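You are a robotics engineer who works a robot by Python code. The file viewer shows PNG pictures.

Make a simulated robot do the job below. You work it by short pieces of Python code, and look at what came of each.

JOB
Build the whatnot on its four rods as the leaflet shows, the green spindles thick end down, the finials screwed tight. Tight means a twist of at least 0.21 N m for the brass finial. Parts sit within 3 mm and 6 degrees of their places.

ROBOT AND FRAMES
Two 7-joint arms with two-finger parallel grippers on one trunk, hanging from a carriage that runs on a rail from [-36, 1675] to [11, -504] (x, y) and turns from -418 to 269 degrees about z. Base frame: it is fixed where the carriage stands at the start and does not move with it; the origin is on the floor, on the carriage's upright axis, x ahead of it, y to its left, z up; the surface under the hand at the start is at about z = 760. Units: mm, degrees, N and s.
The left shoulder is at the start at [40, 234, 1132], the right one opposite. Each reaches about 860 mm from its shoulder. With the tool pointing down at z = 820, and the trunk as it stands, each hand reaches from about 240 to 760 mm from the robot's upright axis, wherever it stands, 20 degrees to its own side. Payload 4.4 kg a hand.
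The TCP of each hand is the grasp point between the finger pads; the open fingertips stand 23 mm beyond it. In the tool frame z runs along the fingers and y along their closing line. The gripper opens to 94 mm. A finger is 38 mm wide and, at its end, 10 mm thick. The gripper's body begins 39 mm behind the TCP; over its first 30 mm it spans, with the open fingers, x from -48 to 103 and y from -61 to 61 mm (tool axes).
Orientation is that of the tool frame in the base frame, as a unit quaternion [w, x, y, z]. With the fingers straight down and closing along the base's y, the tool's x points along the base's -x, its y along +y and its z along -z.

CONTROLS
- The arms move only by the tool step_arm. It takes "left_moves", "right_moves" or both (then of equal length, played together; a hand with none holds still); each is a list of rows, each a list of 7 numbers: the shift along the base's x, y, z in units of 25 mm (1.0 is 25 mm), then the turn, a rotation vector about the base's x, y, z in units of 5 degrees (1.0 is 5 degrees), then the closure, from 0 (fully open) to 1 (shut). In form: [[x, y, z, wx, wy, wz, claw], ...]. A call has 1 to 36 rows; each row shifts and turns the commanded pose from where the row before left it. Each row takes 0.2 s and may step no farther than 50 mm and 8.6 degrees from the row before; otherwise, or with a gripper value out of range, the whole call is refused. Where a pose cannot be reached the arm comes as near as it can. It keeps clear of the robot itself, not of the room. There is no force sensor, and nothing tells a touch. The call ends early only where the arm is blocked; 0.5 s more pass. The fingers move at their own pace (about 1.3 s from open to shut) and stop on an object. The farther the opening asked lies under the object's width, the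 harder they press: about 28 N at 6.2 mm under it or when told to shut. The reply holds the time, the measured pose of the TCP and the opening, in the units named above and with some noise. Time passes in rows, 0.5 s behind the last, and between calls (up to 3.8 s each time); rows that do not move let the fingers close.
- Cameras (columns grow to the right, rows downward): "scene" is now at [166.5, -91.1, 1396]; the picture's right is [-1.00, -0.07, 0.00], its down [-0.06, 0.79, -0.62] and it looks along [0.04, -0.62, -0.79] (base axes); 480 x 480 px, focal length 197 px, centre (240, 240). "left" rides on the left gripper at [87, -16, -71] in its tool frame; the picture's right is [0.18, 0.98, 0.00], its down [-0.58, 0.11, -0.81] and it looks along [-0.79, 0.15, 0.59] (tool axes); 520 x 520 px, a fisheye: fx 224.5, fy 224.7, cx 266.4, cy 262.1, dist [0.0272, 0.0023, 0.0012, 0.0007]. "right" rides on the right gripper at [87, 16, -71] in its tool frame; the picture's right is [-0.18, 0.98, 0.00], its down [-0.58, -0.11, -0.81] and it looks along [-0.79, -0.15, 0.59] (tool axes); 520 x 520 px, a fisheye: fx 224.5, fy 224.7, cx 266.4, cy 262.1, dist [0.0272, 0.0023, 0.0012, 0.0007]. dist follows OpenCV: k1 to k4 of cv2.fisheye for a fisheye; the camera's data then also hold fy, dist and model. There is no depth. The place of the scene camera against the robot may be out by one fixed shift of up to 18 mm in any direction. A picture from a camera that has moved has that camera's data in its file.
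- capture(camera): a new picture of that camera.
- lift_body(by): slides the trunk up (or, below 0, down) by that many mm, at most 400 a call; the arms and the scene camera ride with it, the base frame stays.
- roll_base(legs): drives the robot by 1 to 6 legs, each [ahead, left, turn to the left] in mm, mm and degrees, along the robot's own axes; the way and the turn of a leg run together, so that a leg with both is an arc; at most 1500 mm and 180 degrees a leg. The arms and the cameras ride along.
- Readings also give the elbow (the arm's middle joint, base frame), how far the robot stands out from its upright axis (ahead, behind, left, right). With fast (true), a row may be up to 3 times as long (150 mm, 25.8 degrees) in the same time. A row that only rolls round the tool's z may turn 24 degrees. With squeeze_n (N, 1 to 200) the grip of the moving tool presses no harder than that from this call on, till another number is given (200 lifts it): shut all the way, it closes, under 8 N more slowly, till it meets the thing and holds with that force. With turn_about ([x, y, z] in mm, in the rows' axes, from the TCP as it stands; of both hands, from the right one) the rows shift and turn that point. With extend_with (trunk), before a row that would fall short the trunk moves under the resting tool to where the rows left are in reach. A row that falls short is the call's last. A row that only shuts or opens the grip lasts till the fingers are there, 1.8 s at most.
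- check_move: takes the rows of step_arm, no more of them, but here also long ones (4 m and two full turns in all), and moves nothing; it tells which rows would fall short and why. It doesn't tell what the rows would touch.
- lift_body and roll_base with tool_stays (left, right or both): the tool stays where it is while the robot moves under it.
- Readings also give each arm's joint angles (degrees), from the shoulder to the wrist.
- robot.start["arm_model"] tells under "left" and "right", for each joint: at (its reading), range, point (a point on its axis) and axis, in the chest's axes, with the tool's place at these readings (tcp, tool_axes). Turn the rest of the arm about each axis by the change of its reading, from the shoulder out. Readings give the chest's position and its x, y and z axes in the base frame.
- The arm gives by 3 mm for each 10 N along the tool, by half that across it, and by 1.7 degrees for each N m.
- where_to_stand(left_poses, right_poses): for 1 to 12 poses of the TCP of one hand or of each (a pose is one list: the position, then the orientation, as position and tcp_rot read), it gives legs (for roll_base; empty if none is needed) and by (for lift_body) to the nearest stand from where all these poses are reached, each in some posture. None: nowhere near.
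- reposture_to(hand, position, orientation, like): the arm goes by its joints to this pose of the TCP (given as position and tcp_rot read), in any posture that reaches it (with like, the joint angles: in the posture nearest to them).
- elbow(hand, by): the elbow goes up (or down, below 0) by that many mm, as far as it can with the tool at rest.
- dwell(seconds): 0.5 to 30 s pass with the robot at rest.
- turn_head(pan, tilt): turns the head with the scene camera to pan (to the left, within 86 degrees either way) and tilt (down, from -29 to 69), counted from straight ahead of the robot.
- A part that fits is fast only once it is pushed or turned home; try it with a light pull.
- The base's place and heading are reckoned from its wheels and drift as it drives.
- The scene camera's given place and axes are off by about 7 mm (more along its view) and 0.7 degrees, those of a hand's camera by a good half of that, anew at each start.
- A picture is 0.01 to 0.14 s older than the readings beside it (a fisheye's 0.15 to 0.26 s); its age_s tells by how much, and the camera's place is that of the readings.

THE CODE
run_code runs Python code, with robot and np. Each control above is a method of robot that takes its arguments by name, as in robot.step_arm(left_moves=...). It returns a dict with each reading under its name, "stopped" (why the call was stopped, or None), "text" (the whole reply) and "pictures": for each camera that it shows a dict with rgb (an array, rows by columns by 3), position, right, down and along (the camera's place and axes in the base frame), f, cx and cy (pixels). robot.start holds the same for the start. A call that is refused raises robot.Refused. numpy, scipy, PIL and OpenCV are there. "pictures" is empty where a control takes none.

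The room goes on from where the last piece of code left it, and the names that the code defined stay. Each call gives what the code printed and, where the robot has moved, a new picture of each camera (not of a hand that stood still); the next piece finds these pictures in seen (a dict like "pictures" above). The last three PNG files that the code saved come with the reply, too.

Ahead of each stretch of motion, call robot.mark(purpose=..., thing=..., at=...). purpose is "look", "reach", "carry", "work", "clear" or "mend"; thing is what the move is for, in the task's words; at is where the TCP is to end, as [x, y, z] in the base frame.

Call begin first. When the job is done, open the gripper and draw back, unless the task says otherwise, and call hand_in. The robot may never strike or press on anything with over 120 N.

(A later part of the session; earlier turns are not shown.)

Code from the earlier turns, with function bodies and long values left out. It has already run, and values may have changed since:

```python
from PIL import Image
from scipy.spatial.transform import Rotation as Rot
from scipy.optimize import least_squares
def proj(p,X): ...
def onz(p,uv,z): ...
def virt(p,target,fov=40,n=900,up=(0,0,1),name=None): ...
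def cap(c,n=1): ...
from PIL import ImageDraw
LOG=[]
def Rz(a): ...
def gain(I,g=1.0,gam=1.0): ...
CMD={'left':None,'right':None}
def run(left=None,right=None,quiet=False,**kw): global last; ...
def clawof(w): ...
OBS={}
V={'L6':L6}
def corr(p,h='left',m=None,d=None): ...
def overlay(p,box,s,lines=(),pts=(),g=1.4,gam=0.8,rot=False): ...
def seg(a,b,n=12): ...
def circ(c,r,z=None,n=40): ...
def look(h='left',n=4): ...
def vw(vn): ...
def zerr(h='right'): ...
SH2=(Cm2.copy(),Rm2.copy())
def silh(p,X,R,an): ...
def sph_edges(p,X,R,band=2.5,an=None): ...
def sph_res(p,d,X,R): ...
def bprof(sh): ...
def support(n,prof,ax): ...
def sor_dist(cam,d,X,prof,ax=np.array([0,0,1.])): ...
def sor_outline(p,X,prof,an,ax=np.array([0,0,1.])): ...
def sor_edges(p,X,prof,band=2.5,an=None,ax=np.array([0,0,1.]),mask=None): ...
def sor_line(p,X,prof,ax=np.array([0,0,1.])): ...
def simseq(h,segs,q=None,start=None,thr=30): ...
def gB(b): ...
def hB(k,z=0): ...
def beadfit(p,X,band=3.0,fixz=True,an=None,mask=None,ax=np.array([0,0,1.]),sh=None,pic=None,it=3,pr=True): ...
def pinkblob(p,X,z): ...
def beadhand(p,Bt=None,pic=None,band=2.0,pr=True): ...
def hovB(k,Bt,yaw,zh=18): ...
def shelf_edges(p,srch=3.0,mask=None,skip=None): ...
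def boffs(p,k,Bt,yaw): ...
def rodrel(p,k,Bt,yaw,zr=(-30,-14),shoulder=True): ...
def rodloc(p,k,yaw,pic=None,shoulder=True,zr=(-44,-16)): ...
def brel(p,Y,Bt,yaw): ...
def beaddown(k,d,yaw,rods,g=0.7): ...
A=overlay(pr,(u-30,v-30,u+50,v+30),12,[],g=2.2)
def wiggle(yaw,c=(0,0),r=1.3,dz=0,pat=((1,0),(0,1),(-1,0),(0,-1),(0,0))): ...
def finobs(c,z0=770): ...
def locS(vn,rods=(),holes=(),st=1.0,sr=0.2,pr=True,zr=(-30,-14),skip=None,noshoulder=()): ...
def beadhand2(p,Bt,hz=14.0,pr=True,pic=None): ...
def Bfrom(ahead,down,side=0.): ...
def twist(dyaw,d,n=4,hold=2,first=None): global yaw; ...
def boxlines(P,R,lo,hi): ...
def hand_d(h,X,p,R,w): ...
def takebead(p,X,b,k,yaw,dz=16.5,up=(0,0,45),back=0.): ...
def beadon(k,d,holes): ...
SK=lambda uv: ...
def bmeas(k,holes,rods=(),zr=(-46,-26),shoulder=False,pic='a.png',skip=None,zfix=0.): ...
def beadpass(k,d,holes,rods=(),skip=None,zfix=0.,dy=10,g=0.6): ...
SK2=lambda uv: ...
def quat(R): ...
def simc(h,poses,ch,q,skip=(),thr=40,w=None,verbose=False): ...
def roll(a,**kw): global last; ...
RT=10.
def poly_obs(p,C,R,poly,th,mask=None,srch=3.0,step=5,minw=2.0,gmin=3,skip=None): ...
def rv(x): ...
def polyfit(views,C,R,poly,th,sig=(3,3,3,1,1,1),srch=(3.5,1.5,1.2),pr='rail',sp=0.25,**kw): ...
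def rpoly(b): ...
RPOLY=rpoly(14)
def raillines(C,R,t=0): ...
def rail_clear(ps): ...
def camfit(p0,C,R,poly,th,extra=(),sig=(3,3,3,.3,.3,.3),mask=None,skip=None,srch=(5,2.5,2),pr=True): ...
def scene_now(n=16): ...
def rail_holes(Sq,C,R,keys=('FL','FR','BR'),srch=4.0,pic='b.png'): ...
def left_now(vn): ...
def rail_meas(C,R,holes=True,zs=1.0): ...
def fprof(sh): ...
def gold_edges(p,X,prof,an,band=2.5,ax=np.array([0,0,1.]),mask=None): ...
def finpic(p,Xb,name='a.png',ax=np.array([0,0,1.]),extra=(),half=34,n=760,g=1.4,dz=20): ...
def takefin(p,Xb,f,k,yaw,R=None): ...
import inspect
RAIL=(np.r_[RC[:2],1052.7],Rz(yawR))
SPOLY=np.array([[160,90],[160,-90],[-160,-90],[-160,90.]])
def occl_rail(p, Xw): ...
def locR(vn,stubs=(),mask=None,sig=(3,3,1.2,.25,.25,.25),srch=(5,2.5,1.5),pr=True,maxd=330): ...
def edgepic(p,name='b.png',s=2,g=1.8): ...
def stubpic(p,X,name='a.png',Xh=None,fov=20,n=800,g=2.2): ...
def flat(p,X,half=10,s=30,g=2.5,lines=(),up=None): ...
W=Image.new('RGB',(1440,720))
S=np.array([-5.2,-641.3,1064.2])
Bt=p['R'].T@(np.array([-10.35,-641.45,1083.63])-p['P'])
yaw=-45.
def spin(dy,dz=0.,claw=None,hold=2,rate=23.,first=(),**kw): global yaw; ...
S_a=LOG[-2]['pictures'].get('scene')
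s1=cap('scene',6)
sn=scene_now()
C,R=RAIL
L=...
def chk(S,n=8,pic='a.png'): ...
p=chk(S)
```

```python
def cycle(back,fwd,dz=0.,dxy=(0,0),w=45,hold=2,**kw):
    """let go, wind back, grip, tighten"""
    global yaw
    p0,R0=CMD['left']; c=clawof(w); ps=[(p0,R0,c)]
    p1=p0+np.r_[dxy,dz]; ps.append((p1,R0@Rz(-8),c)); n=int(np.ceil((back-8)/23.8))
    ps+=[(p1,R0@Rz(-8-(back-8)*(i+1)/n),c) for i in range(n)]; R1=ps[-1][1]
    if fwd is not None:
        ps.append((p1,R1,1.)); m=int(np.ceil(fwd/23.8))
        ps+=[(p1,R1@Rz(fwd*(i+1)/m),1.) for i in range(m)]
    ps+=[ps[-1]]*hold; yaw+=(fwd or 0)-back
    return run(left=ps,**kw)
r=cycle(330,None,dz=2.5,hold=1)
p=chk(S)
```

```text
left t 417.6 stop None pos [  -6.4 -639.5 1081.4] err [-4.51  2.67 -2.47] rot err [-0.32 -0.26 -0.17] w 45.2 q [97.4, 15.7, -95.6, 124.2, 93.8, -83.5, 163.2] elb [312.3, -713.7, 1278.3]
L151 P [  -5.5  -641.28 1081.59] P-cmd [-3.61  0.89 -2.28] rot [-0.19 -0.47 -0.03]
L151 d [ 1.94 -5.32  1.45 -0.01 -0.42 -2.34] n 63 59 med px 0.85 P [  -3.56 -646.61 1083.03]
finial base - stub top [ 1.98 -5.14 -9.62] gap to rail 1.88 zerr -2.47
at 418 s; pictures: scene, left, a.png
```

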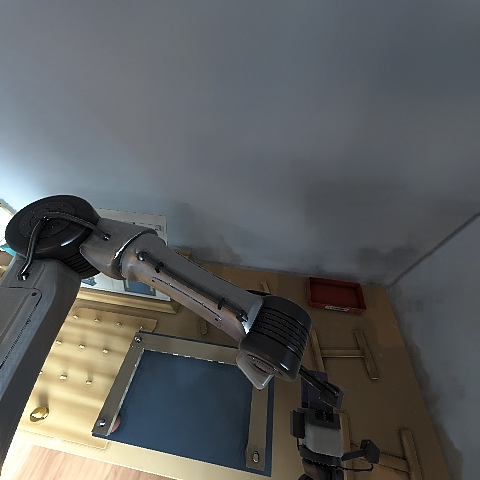

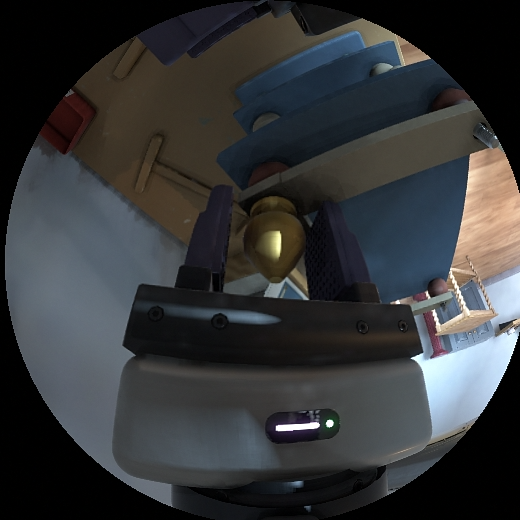

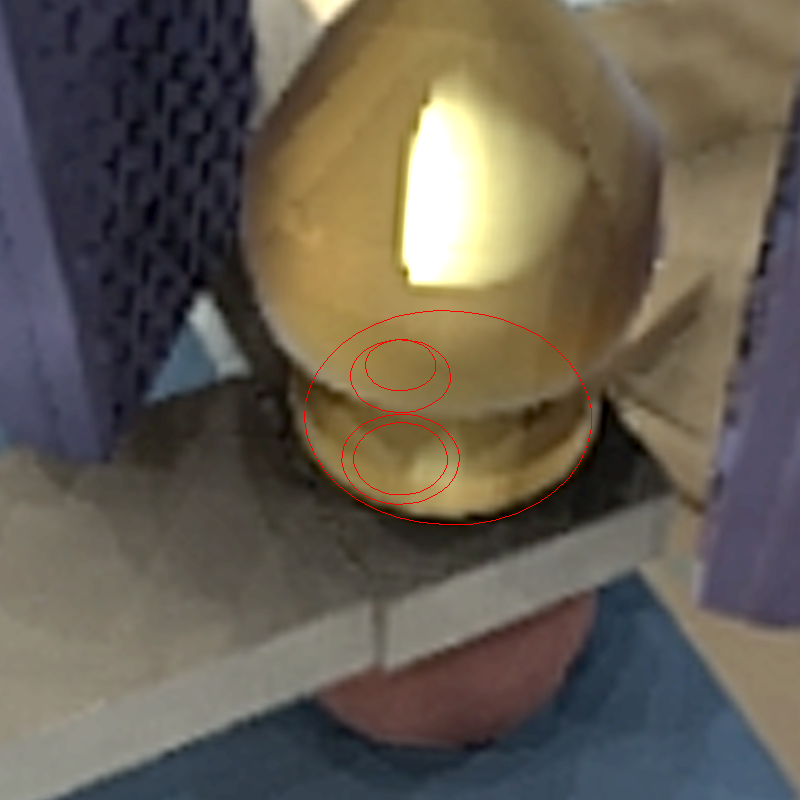

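```python
pA=look(n=8)
p0,R0=CMD['left']
r=spin(330,claw=1.0,first=[(p0,R0,1.0)],hold=2,rate=23.8)
print(r['left_position'],r['left_gripper_width'])
```

```text
L152 P [  -5.5  -641.28 1081.59] P-cmd [-3.61  0.89 -2.28] rot [-0.19 -0.47 -0.03]
left t 421.6 stop None pos [  -5.8 -640.  1079.7] err [-3.91  2.17 -4.17] rot err [ 0.09 -0.46 -0.5 ] w 31.4 q [91.7, 15.9, -91.0, 124.2, 91.2, -89.1, -167.0] elb [309.2, -713.6, 1250.4]
[-5.8, -640.0, 1079.7] 31.4
at 422 s; pictures: scene, left
```

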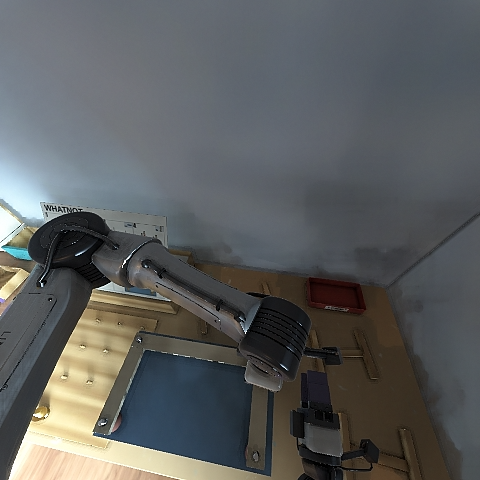

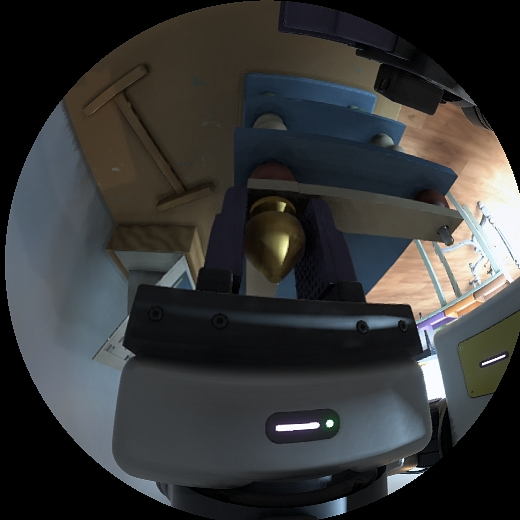

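```python
p=chk(S)
def whatnot(pic=None):
    sn=scene_now()
    o=polyfit([(sn,None)],RAIL[0],RAIL[1],RPOLY,RT,sig=(3,3,.1,.05,.05,3),skip=lambda uv,X:X[0]<-90 and X[1]<10)
    return o[:2]
whatnot()
# where is the finial in the hand now?
def inhand(p,Bt,name='b.png'):
    return finpic(p,p['P']+p['R']@Bt,name,ax=-p['R'][:,2],g=1.8)
inhand(p,Bt+[0,0,-1.5])
```

```text
L153 P [  -4.22 -641.1  1081.63] P-cmd [-2.33  1.07 -2.24] rot [ 0.06 -0.53 -0.47]
L153 d [-2.09 -1.45  0.21 -0.02 -1.34  0.52] n 55 63 med px 0.32 P [  -6.31 -642.54 1081.84]
finial base - stub top [ -0.41  -1.03 -10.81] gap to rail 0.69 zerr -4.17
scene cam moved [-0.02  0.11  3.56  0.02 -0.   -0.01] 3
rail C [ 122.33 -575.75 1053.7 ] rot [-0.   -0.02  1.21] n [175] med px 0.15 sd [0.23 0.13 0.51 0.05 0.06 0.08]
at 422 s; pictures: a.png, b.png
```

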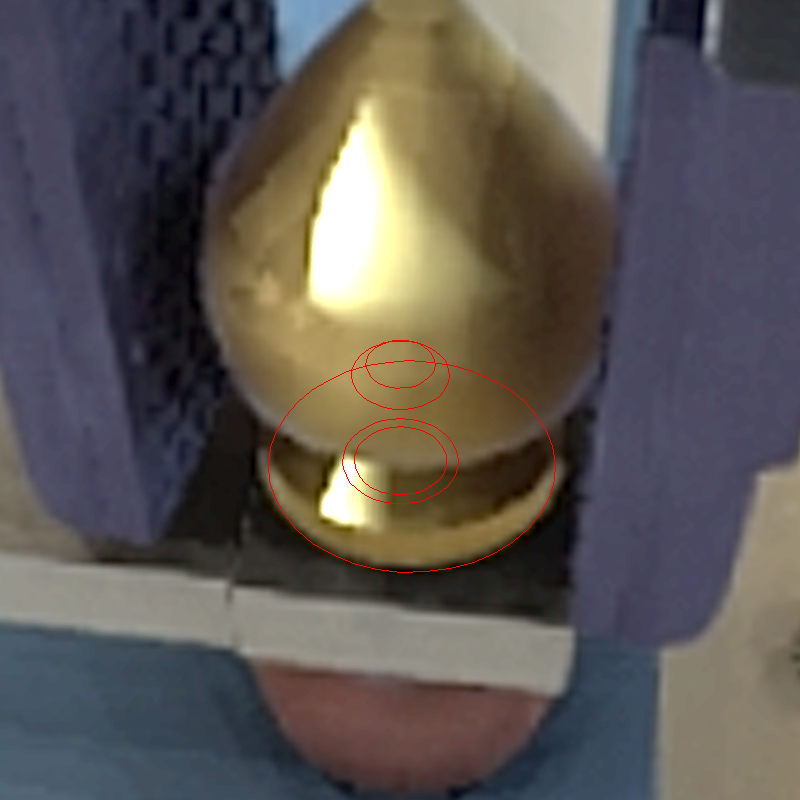

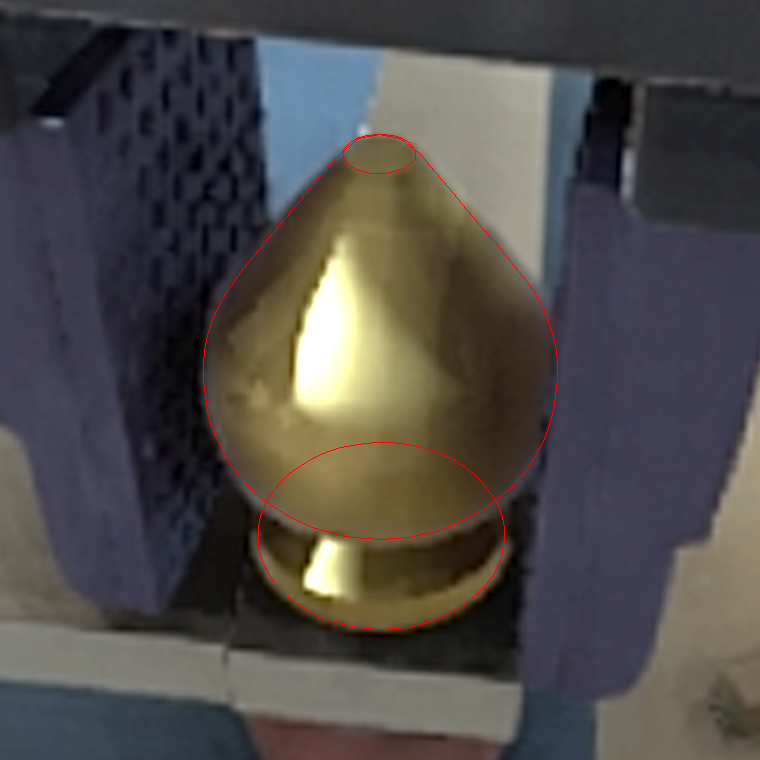

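```python
r=cycle(330,330,dz=0,hold=3)
p=chk(S)
whatnot()
inhand(p,Bt)
```

```text
left t 429.8 stop None pos [  -5.3 -640.1 1079.7] err [-3.41  2.07 -4.17] rot err [ 0.1  -0.23 -0.84] w 31.4 q [91.8, 16.2, -91.1, 124.3, 91.2, -88.9, -167.2] elb [314.9, -715.3, 1249.9]
L154 P [  -4.47 -639.18 1081.24] P-cmd [-2.58  2.99 -2.63] rot [ 0.08 -0.41 -0.47]
L154 d [-1.29 -3.37  0.6  -0.01 -1.22 -0.4 ] n 57 66 med px 0.31 P [  -5.76 -642.55 1081.85]
finial base - stub top [  0.02  -1.03 -10.8 ] gap to rail 0.7 zerr -4.17
scene cam moved [-0.09  0.14  3.36  0.03  0.01 -0.02] 3
rail C [ 122.58 -575.86 1053.67] rot [-0.   -0.02  1.19] n [175] med px 0.12 sd [0.21 0.13 0.48 0.05 0.06 0.08]
at 430 s; pictures: scene, a.png, b.png
```

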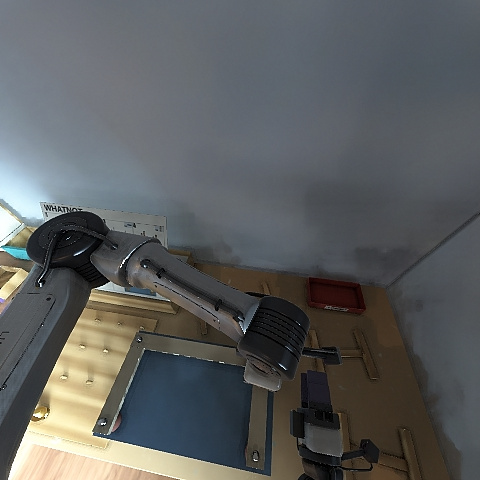

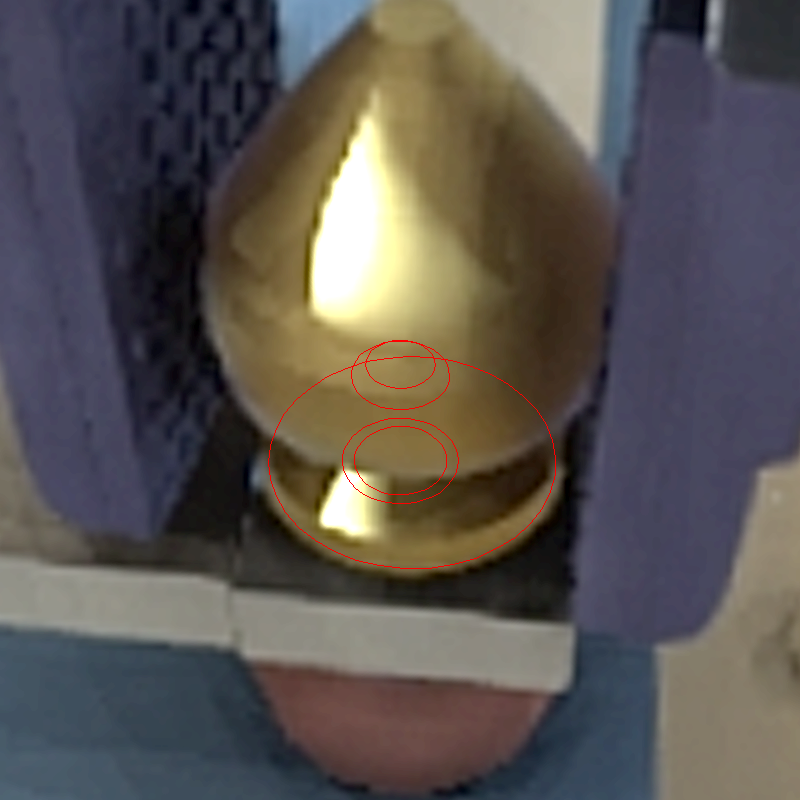

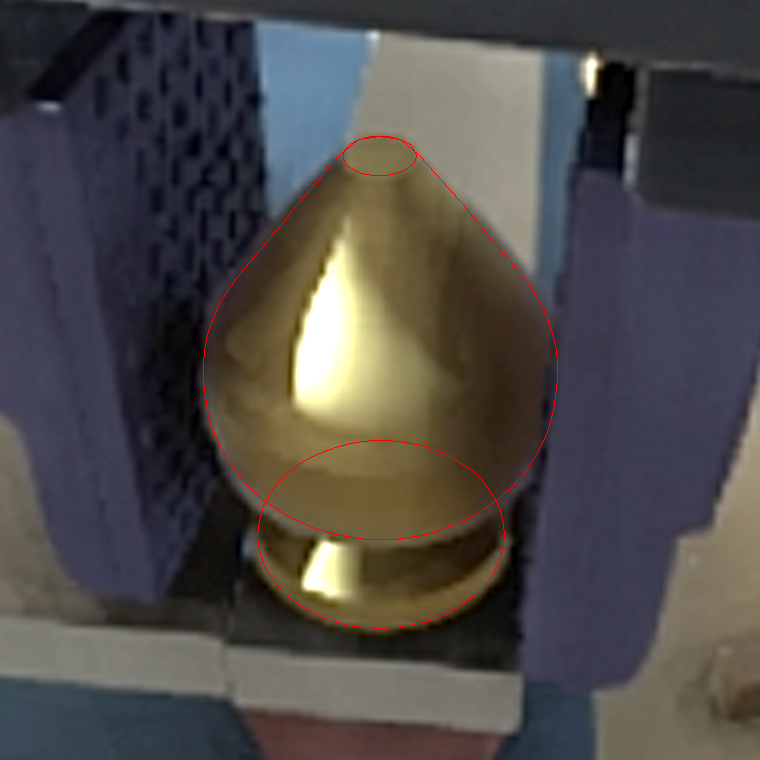

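```python
def lagz(n=8):
    p=corr(cap('left',n),'left'); e=np.degrees(Rot.from_matrix(p['R']@CMD['left'][1].T).as_rotvec()); return e[2],p['P']
r=cycle(330,110,dz=-1,hold=2)
e,P=lagz(); print('lag',e,P)
for i in range(2):
    if e>-0.15: break
    r=spin(110,rate=23.8,hold=2); e,P=lagz(); print('lag',e,P)
p=chk(S)
whatnot()
inhand(p,Bt)
```

```text
left t 436.4 stop None pos [  -7.  -641.6 1079.7] err [-5.11  0.57 -3.17] rot err [-0.36  0.37 -0.7 ] w 31.4 q [94.2, 16.1, -93.3, 124.5, 91.7, -85.7, 52.9] elb [312.3, -716.4, 1265.5]
lag -0.6019759571114401 [  -6.16 -641.33 1079.8 ]
left t 437.9 stop None pos [  -5.1 -638.2 1079.1] err [-3.21  3.97 -3.77] rot err [ 0.39  0.13 -0.62] w 31.4 q [92.6, 16.2, -91.8, 124.3, 91.8, -87.5, -57.2] elb [313.3, -713.5, 1251.6]
lag -0.43815424554363347 [  -6.44 -638.31 1080.45]
left t 439.4 stop None pos [  -5.  -640.4 1079.3] err [-3.11  1.77 -3.57] rot err [ 0.09 -0.46 -0.5 ] w 31.4 q [91.3, 16.0, -90.5, 124.2, 91.1, -89.7, -167.0] elb [310.5, -714.2, 1247.2]
lag -0.37369006938239596 [  -4.07 -639.07 1079.43]
L155 P [  -4.07 -639.07 1079.43] P-cmd [-2.18  3.1  -3.44] rot [ 0.04 -0.66 -0.37]
L155 d [-1.77 -3.53  1.   -0.01 -1.16  1.72] n 54 62 med px 0.35 P [  -5.84 -642.59 1080.43]
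finial base - stub top [  0.03  -1.08 -12.22] gap to rail -0.72 zerr -3.57
scene cam moved [ 0.04  0.    0.02  0.   -0.    0.01] 2
rail C [ 122.23 -576.06 1052.75] rot [-0.   -0.01  1.29] n [175] med px 0.15 sd [0.14 0.11 0.14 0.05 0.05 0.07]
at 439 s; pictures: scene, a.png, b.png
```

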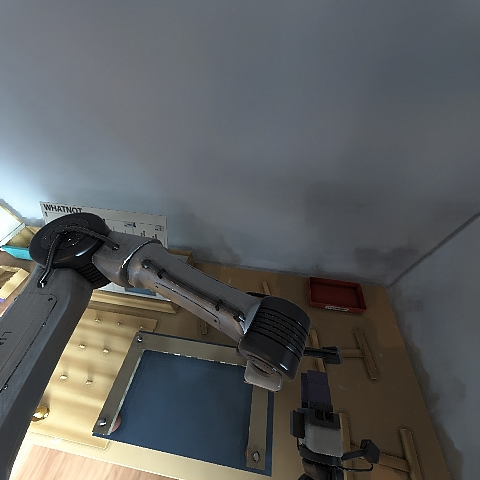

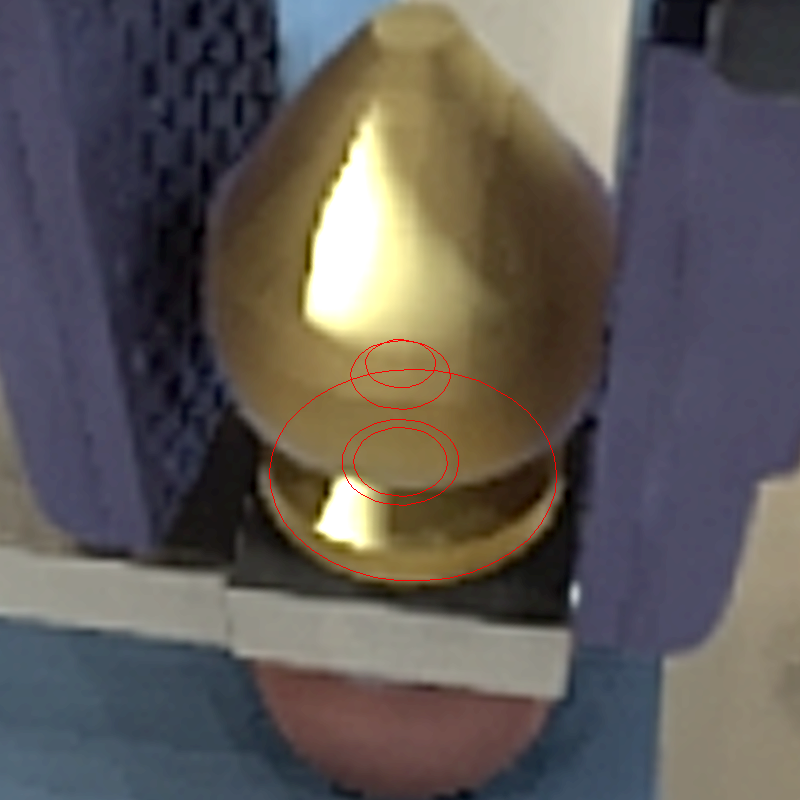

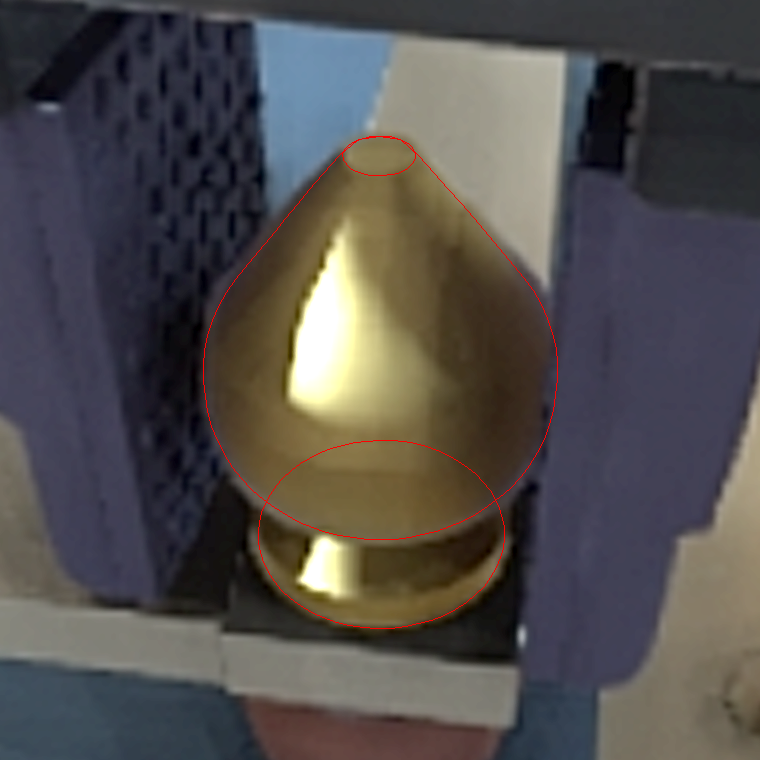

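```python
r=cycle(330,110,dz=-1,hold=2)
e,P=lagz(); print('lag',e,P)
for i in range(2):
    if e>-0.15: break
    r=spin(110,rate=23.8,hold=2); e,P=lagz(); print('lag',e,P)
p=chk(S)
whatnot()
inhand(p,Bt)
```

```text
left t 446.0 stop None pos [  -7.4 -640.9 1078.5] err [-5.51  1.27 -3.37] rot err [-0.18  0.18 -0.56] w 31.4 q [93.9, 16.1, -92.7, 124.3, 92.1, -86.3, 52.8] elb [310.3, -714.2, 1259.6]
lag -0.5317163960819784 [  -7.16 -641.34 1079.86]
left t 447.7 stop None pos [  -5.1 -641.5 1079.9] err [-3.21  0.67 -1.97] rot err [ 0.41 -0.03  0.11] w 31.2 q [93.0, 16.2, -91.6, 124.0, 92.3, -87.6, -56.8] elb [315.0, -713.9, 1251.9]
lag 0.268066388087416 [  -5.45 -641.73 1080.88]
L156 P [  -5.45 -641.73 1080.88] P-cmd [-3.56  0.44 -0.98] rot [0.45 0.08 0.27]
L156 d [ 2.09 -3.04  1.27  0.31  0.03  0.1 ] n 61 83 med px 0.19 P [  -3.36 -644.77 1082.15]
finial base - stub top [  1.69  -3.37 -10.5 ] gap to rail 1.0 zerr -1.97
scene cam moved [-0.08  0.1  -0.83  0.01  0.02 -0.04] 2
rail C [ 122.45 -575.81 1053.66] rot [-0.   -0.02  1.15] n [175] med px 0.14 sd [0.2  0.12 0.45 0.05 0.07 0.08]
at 448 s; pictures: scene, left, a.png, b.png
```

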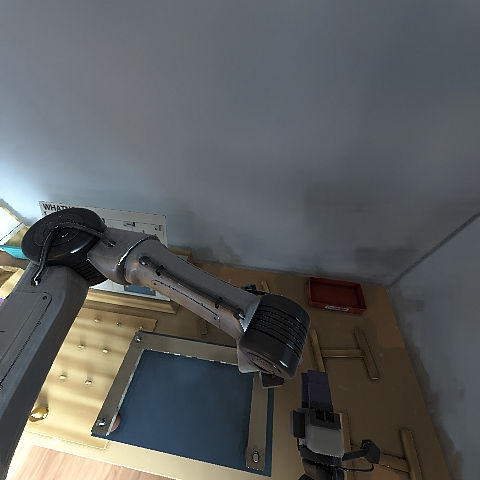

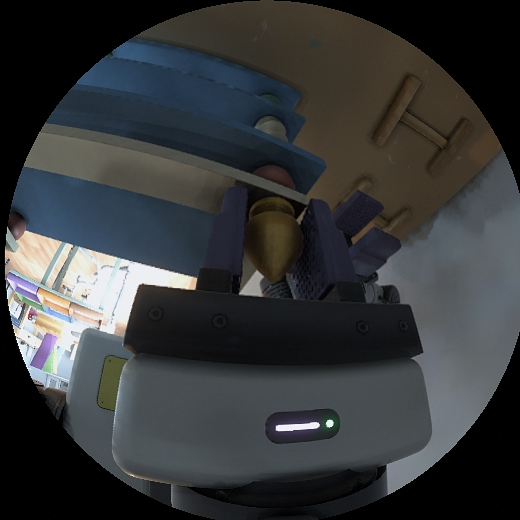

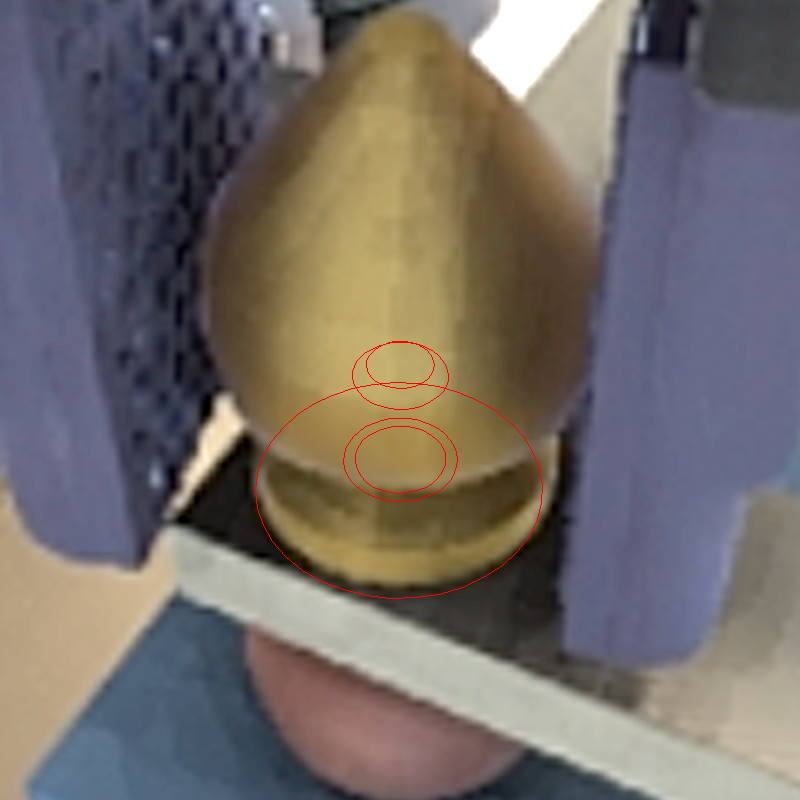

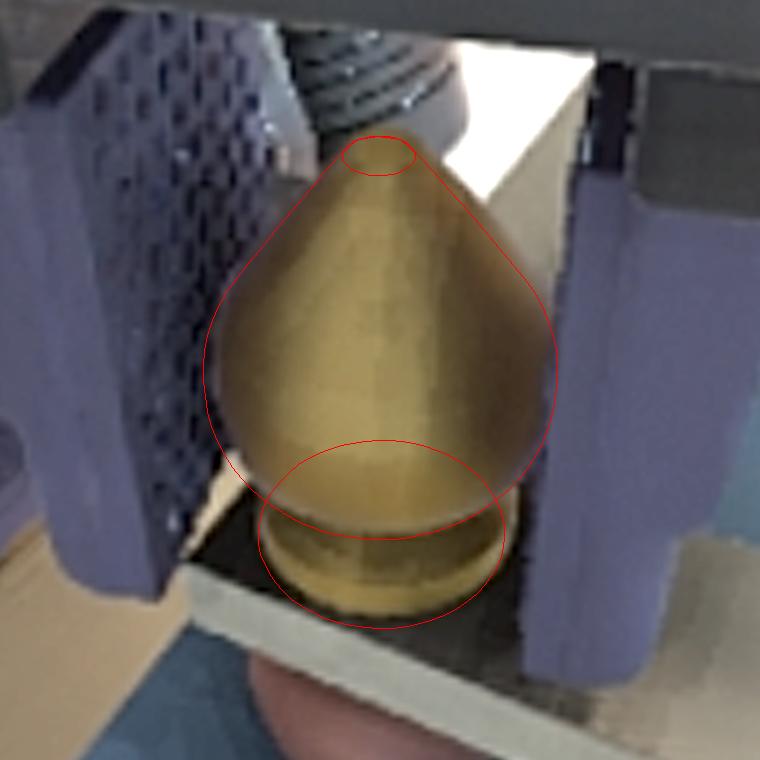

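```python
pB=p
r=spin(46,rate=23.8,hold=2); e,P=lagz(); print('lag',e,P)
p=chk(S)
whatnot()
inhand(p,Bt)
```

```text
left t 448.6 stop None pos [  -7.3 -639.8 1078.7] err [-5.41  2.37 -3.17] rot err [ 0.21 -0.14 -0.18] w 31.1 q [92.7, 16.1, -91.3, 124.2, 92.1, -88.1, -102.8] elb [311.2, -712.3, 1249.2]
lag -0.06404571492455394 [  -5.85 -641.15 1080.26]
L157 P [  -5.85 -641.15 1080.26] P-cmd [-3.96  1.02 -1.61] rot [ 0.3  -0.05 -0.06]
L157 d [ 0.76 -3.02  1.81  0.4   0.05  0.86] n 145 79 med px 0.15 P [  -5.09 -644.17 1082.07]
finial base - stub top [ -0.16  -2.66 -10.58] gap to rail 0.92 zerr -3.17
scene cam moved [-0.07  0.11 -1.65  0.01  0.02 -0.04] 2
rail C [ 122.58 -576.07 1053.33] rot [-0.   -0.02  1.1 ] n [175] med px 0.14 sd [0.19 0.13 0.44 0.05 0.07 0.08]
at 449 s; pictures: scene, left, a.png, b.png
```

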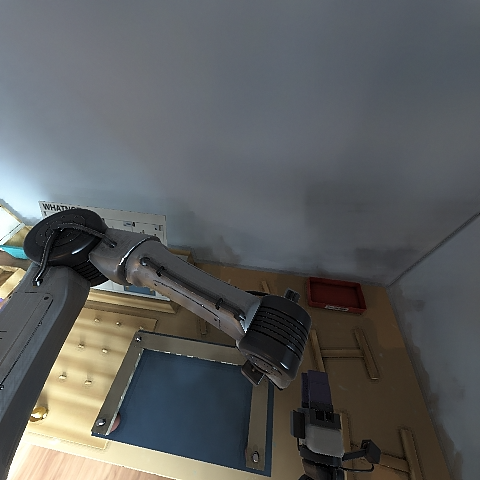

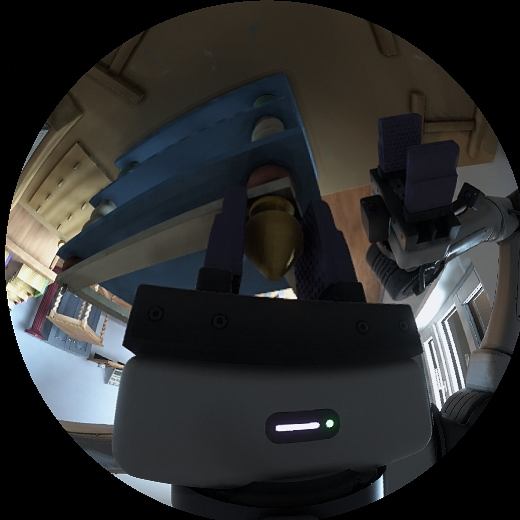

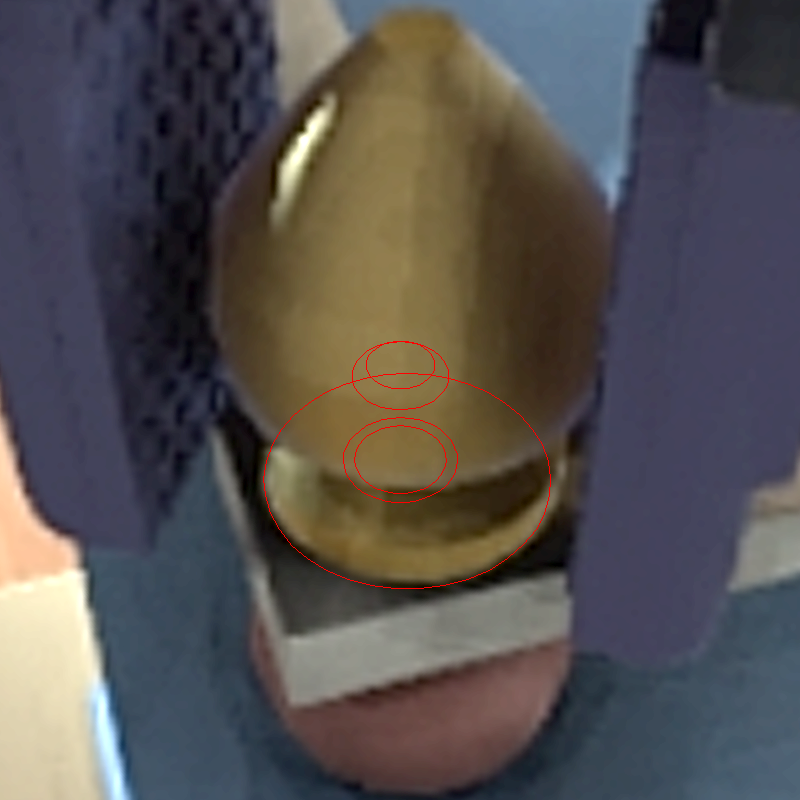

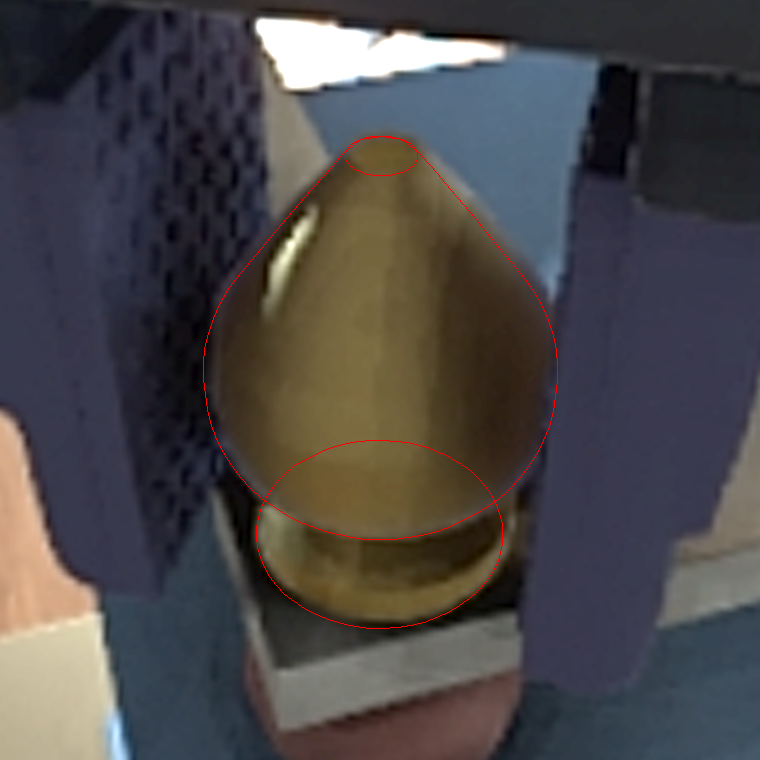

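```python
F4=np.array([735,-567,778.])
ims=[]
for vn in ['L75','L90','L121','L122','L137','L138','L140','L141','L142']:
    if vn not in V: continue
    q0=vw(vn); dist=np.linalg.norm(F4-q0['position'])
    q=virt(q0,F4,fov=2*np.degrees(np.arctan(60/dist)),n=400)
    I=overlay(q,(0,0,400,400),1,[circ(F4,15.7)],g=1.3); ImageDraw.Draw(I).text((3,3),vn+' '+str(q0['position'].round()),fill=(255,255,0)); ims.append(I)
W=Image.new('RGB',(1200,1200)); [W.paste(im,(400*(i%3),400*(i//3))) for i,im in enumerate(ims)]; W.save('a.png')
print(OBS['drawers'].min(0),OBS['drawers'].max(0),OBS['tray'].min(0),OBS['tray'].max(0),OBS['table'].min(0),OBS['table'].max(0))
```

```text
[  812. -1000.   700.] [1000. -510.  935.] [ 330. -780.  770.] [ 690. -420.  770.] [ -505. -1010.   760.] [ 735. -393.  760.]
at 449 s; pictures: a.png
```

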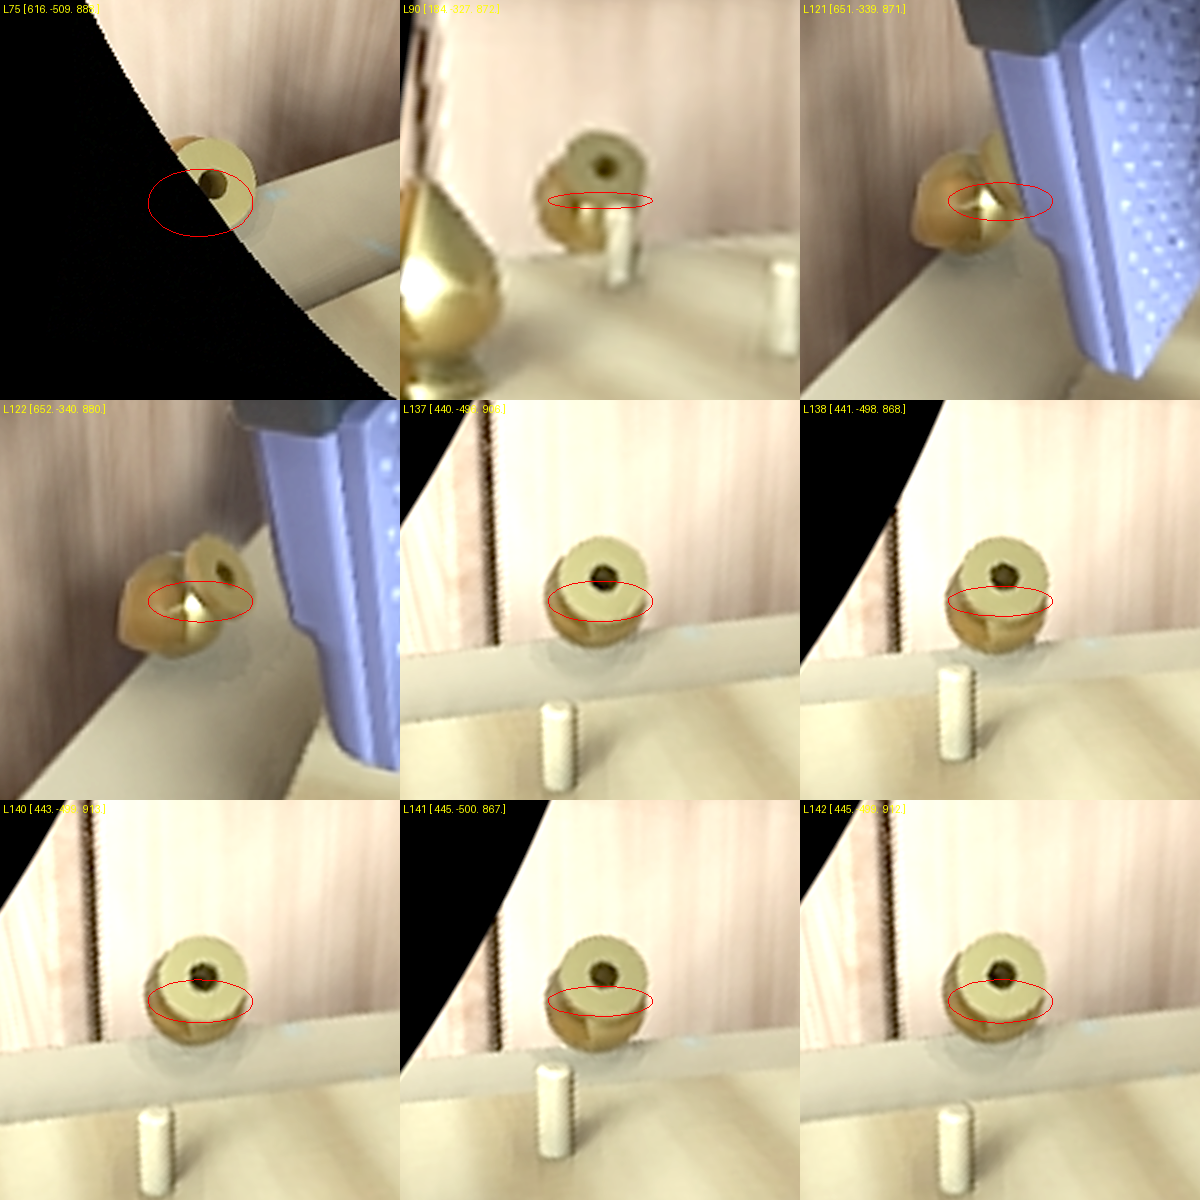

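```python
def vq(vn,X=F4,half=60,n=400):
    q0=vw(vn); dist=np.linalg.norm(X-q0['position']); return virt(q0,X,fov=2*np.degrees(np.arctan(half/dist)),n=n)
ob={'L75':(213,184),'L90':(205,167),'L122':(225,173),'L137':(203,178),'L138':(203,176),'L140':(203,177),'L141':(203,174),'L142':(201,174)}
Q={vn:vq(vn) for vn in list(ob)+['L121']}
s=least_squares(lambda X:np.concatenate([(proj(Q[vn],X)-uv) for vn,uv in ob.items()]),F4); B4=s.x; print(B4,s.fun.round(1))
def axis(az,el): return np.array([np.cos(np.radians(el))*np.cos(np.radians(az)),np.cos(np.radians(el))*np.sin(np.radians(az)),np.sin(np.radians(el))])
def f4pics(B,ax,vns,name='a.png',n=500):
    ims=[]
    for vn in vns:
        q0=vw(vn); I=finpic(q0,B,None,ax=ax,half=36,n=n,g=1.2); ImageDraw.Draw(I).text((3,3),vn,fill=(255,0,0)); ims.append(I)
    W=Image.new('RGB',(n*3,n*((len(ims)+2)//3))); [W.paste(im,(n*(i%3),n*(i//3))) for i,im in enumerate(ims)]; W.save(name)
a4=axis(0,-37)
f4pics(B4,a4,['L75','L90','L121','L122','L140','L141'])
```

```text
[ 727.37 -566.11  788.59] [-3.8  3.4  2.6  1.4 -1.5 -1.8  0.2 -1.4  0.  -3.5 -0.   0.5 -0.1 -1.5  2.   3.5]
at 449 s; pictures: a.png
```

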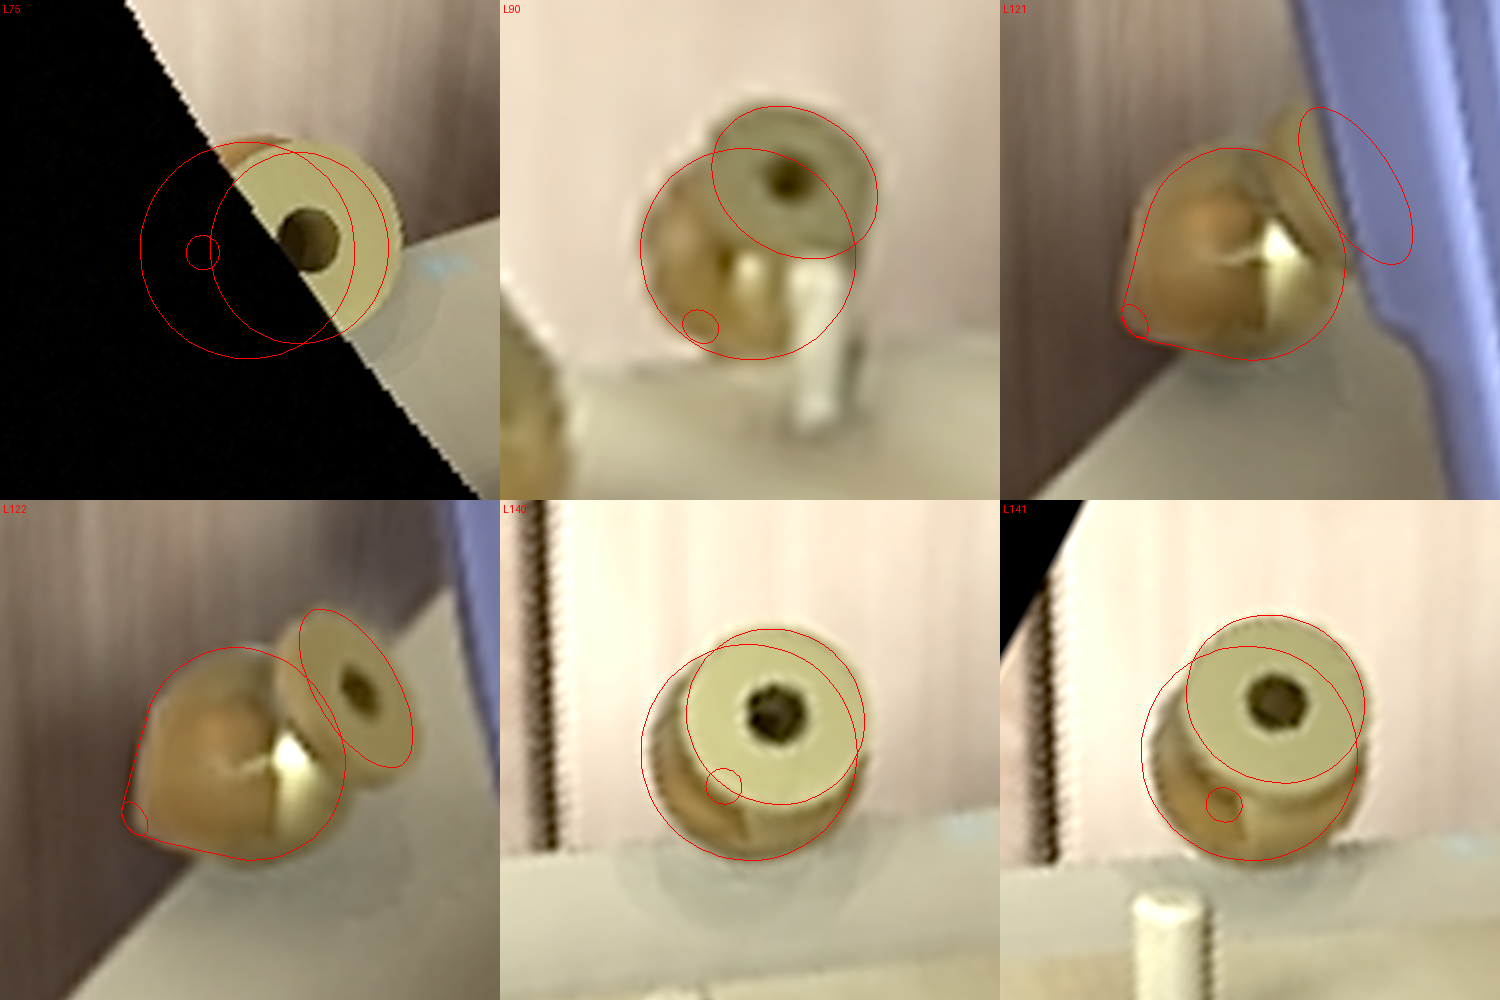

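```python
a4=axis(-4,-38); C4=B4+22*a4; print(C4)
for vn,uvs in [('L140',[(0,318),(399,212)]),('L141',[(0,262),(399,228)]),('L122',[(10,385),(290,127)]),('L75',[(258,185),(399,140),(280,305),(399,255)])]:
    print(vn,[onz(Q[vn],uv,760).round(1) for uv in uvs])
ims=[]
for vn in ['L140','L122','L90','L121']:
    q0=vw(vn); T=np.array([790,-567,830.]); q=virt(q0,T,fov=2*np.degrees(np.arctan(220/np.linalg.norm(T-q0['position']))),n=700)
    L=[seg([812,-1000,868],[812,-510,868]),seg([812,-510,868],[812,-510,700]),seg([812,-510,868],[1000,-510,868]),circ(C4,15.7),seg([748,-900,760],[748,-393,760])]
    ims.append(overlay(q,(0,0,700,700),1,L,g=1.0))
W=Image.new('RGB',(1400,1400)); [W.paste(im,(700*(i%2),700*(i//2))) for i,im in enumerate(ims)]; W.save('a.png')
```

```text
[ 744.66 -567.32  775.05]
L140 [array([ 709.5, -504.8,  760. ]), array([ 749.6, -638.2,  760. ])]
L141 [array([ 743.8, -507.4,  760. ]), array([ 747.4, -637.4,  760. ])]
L122 [array([ 753.2, -486.6,  760. ]), array([ 740.9, -698. ,  760. ])]
L75 [array([ 752.8, -599. ,  760. ]), array([ 753. , -664.4,  760. ]), array([ 702.2, -576.4,  760. ]), array([ 702.8, -620.6,  760. ])]
at 449 s; pictures: a.png
```

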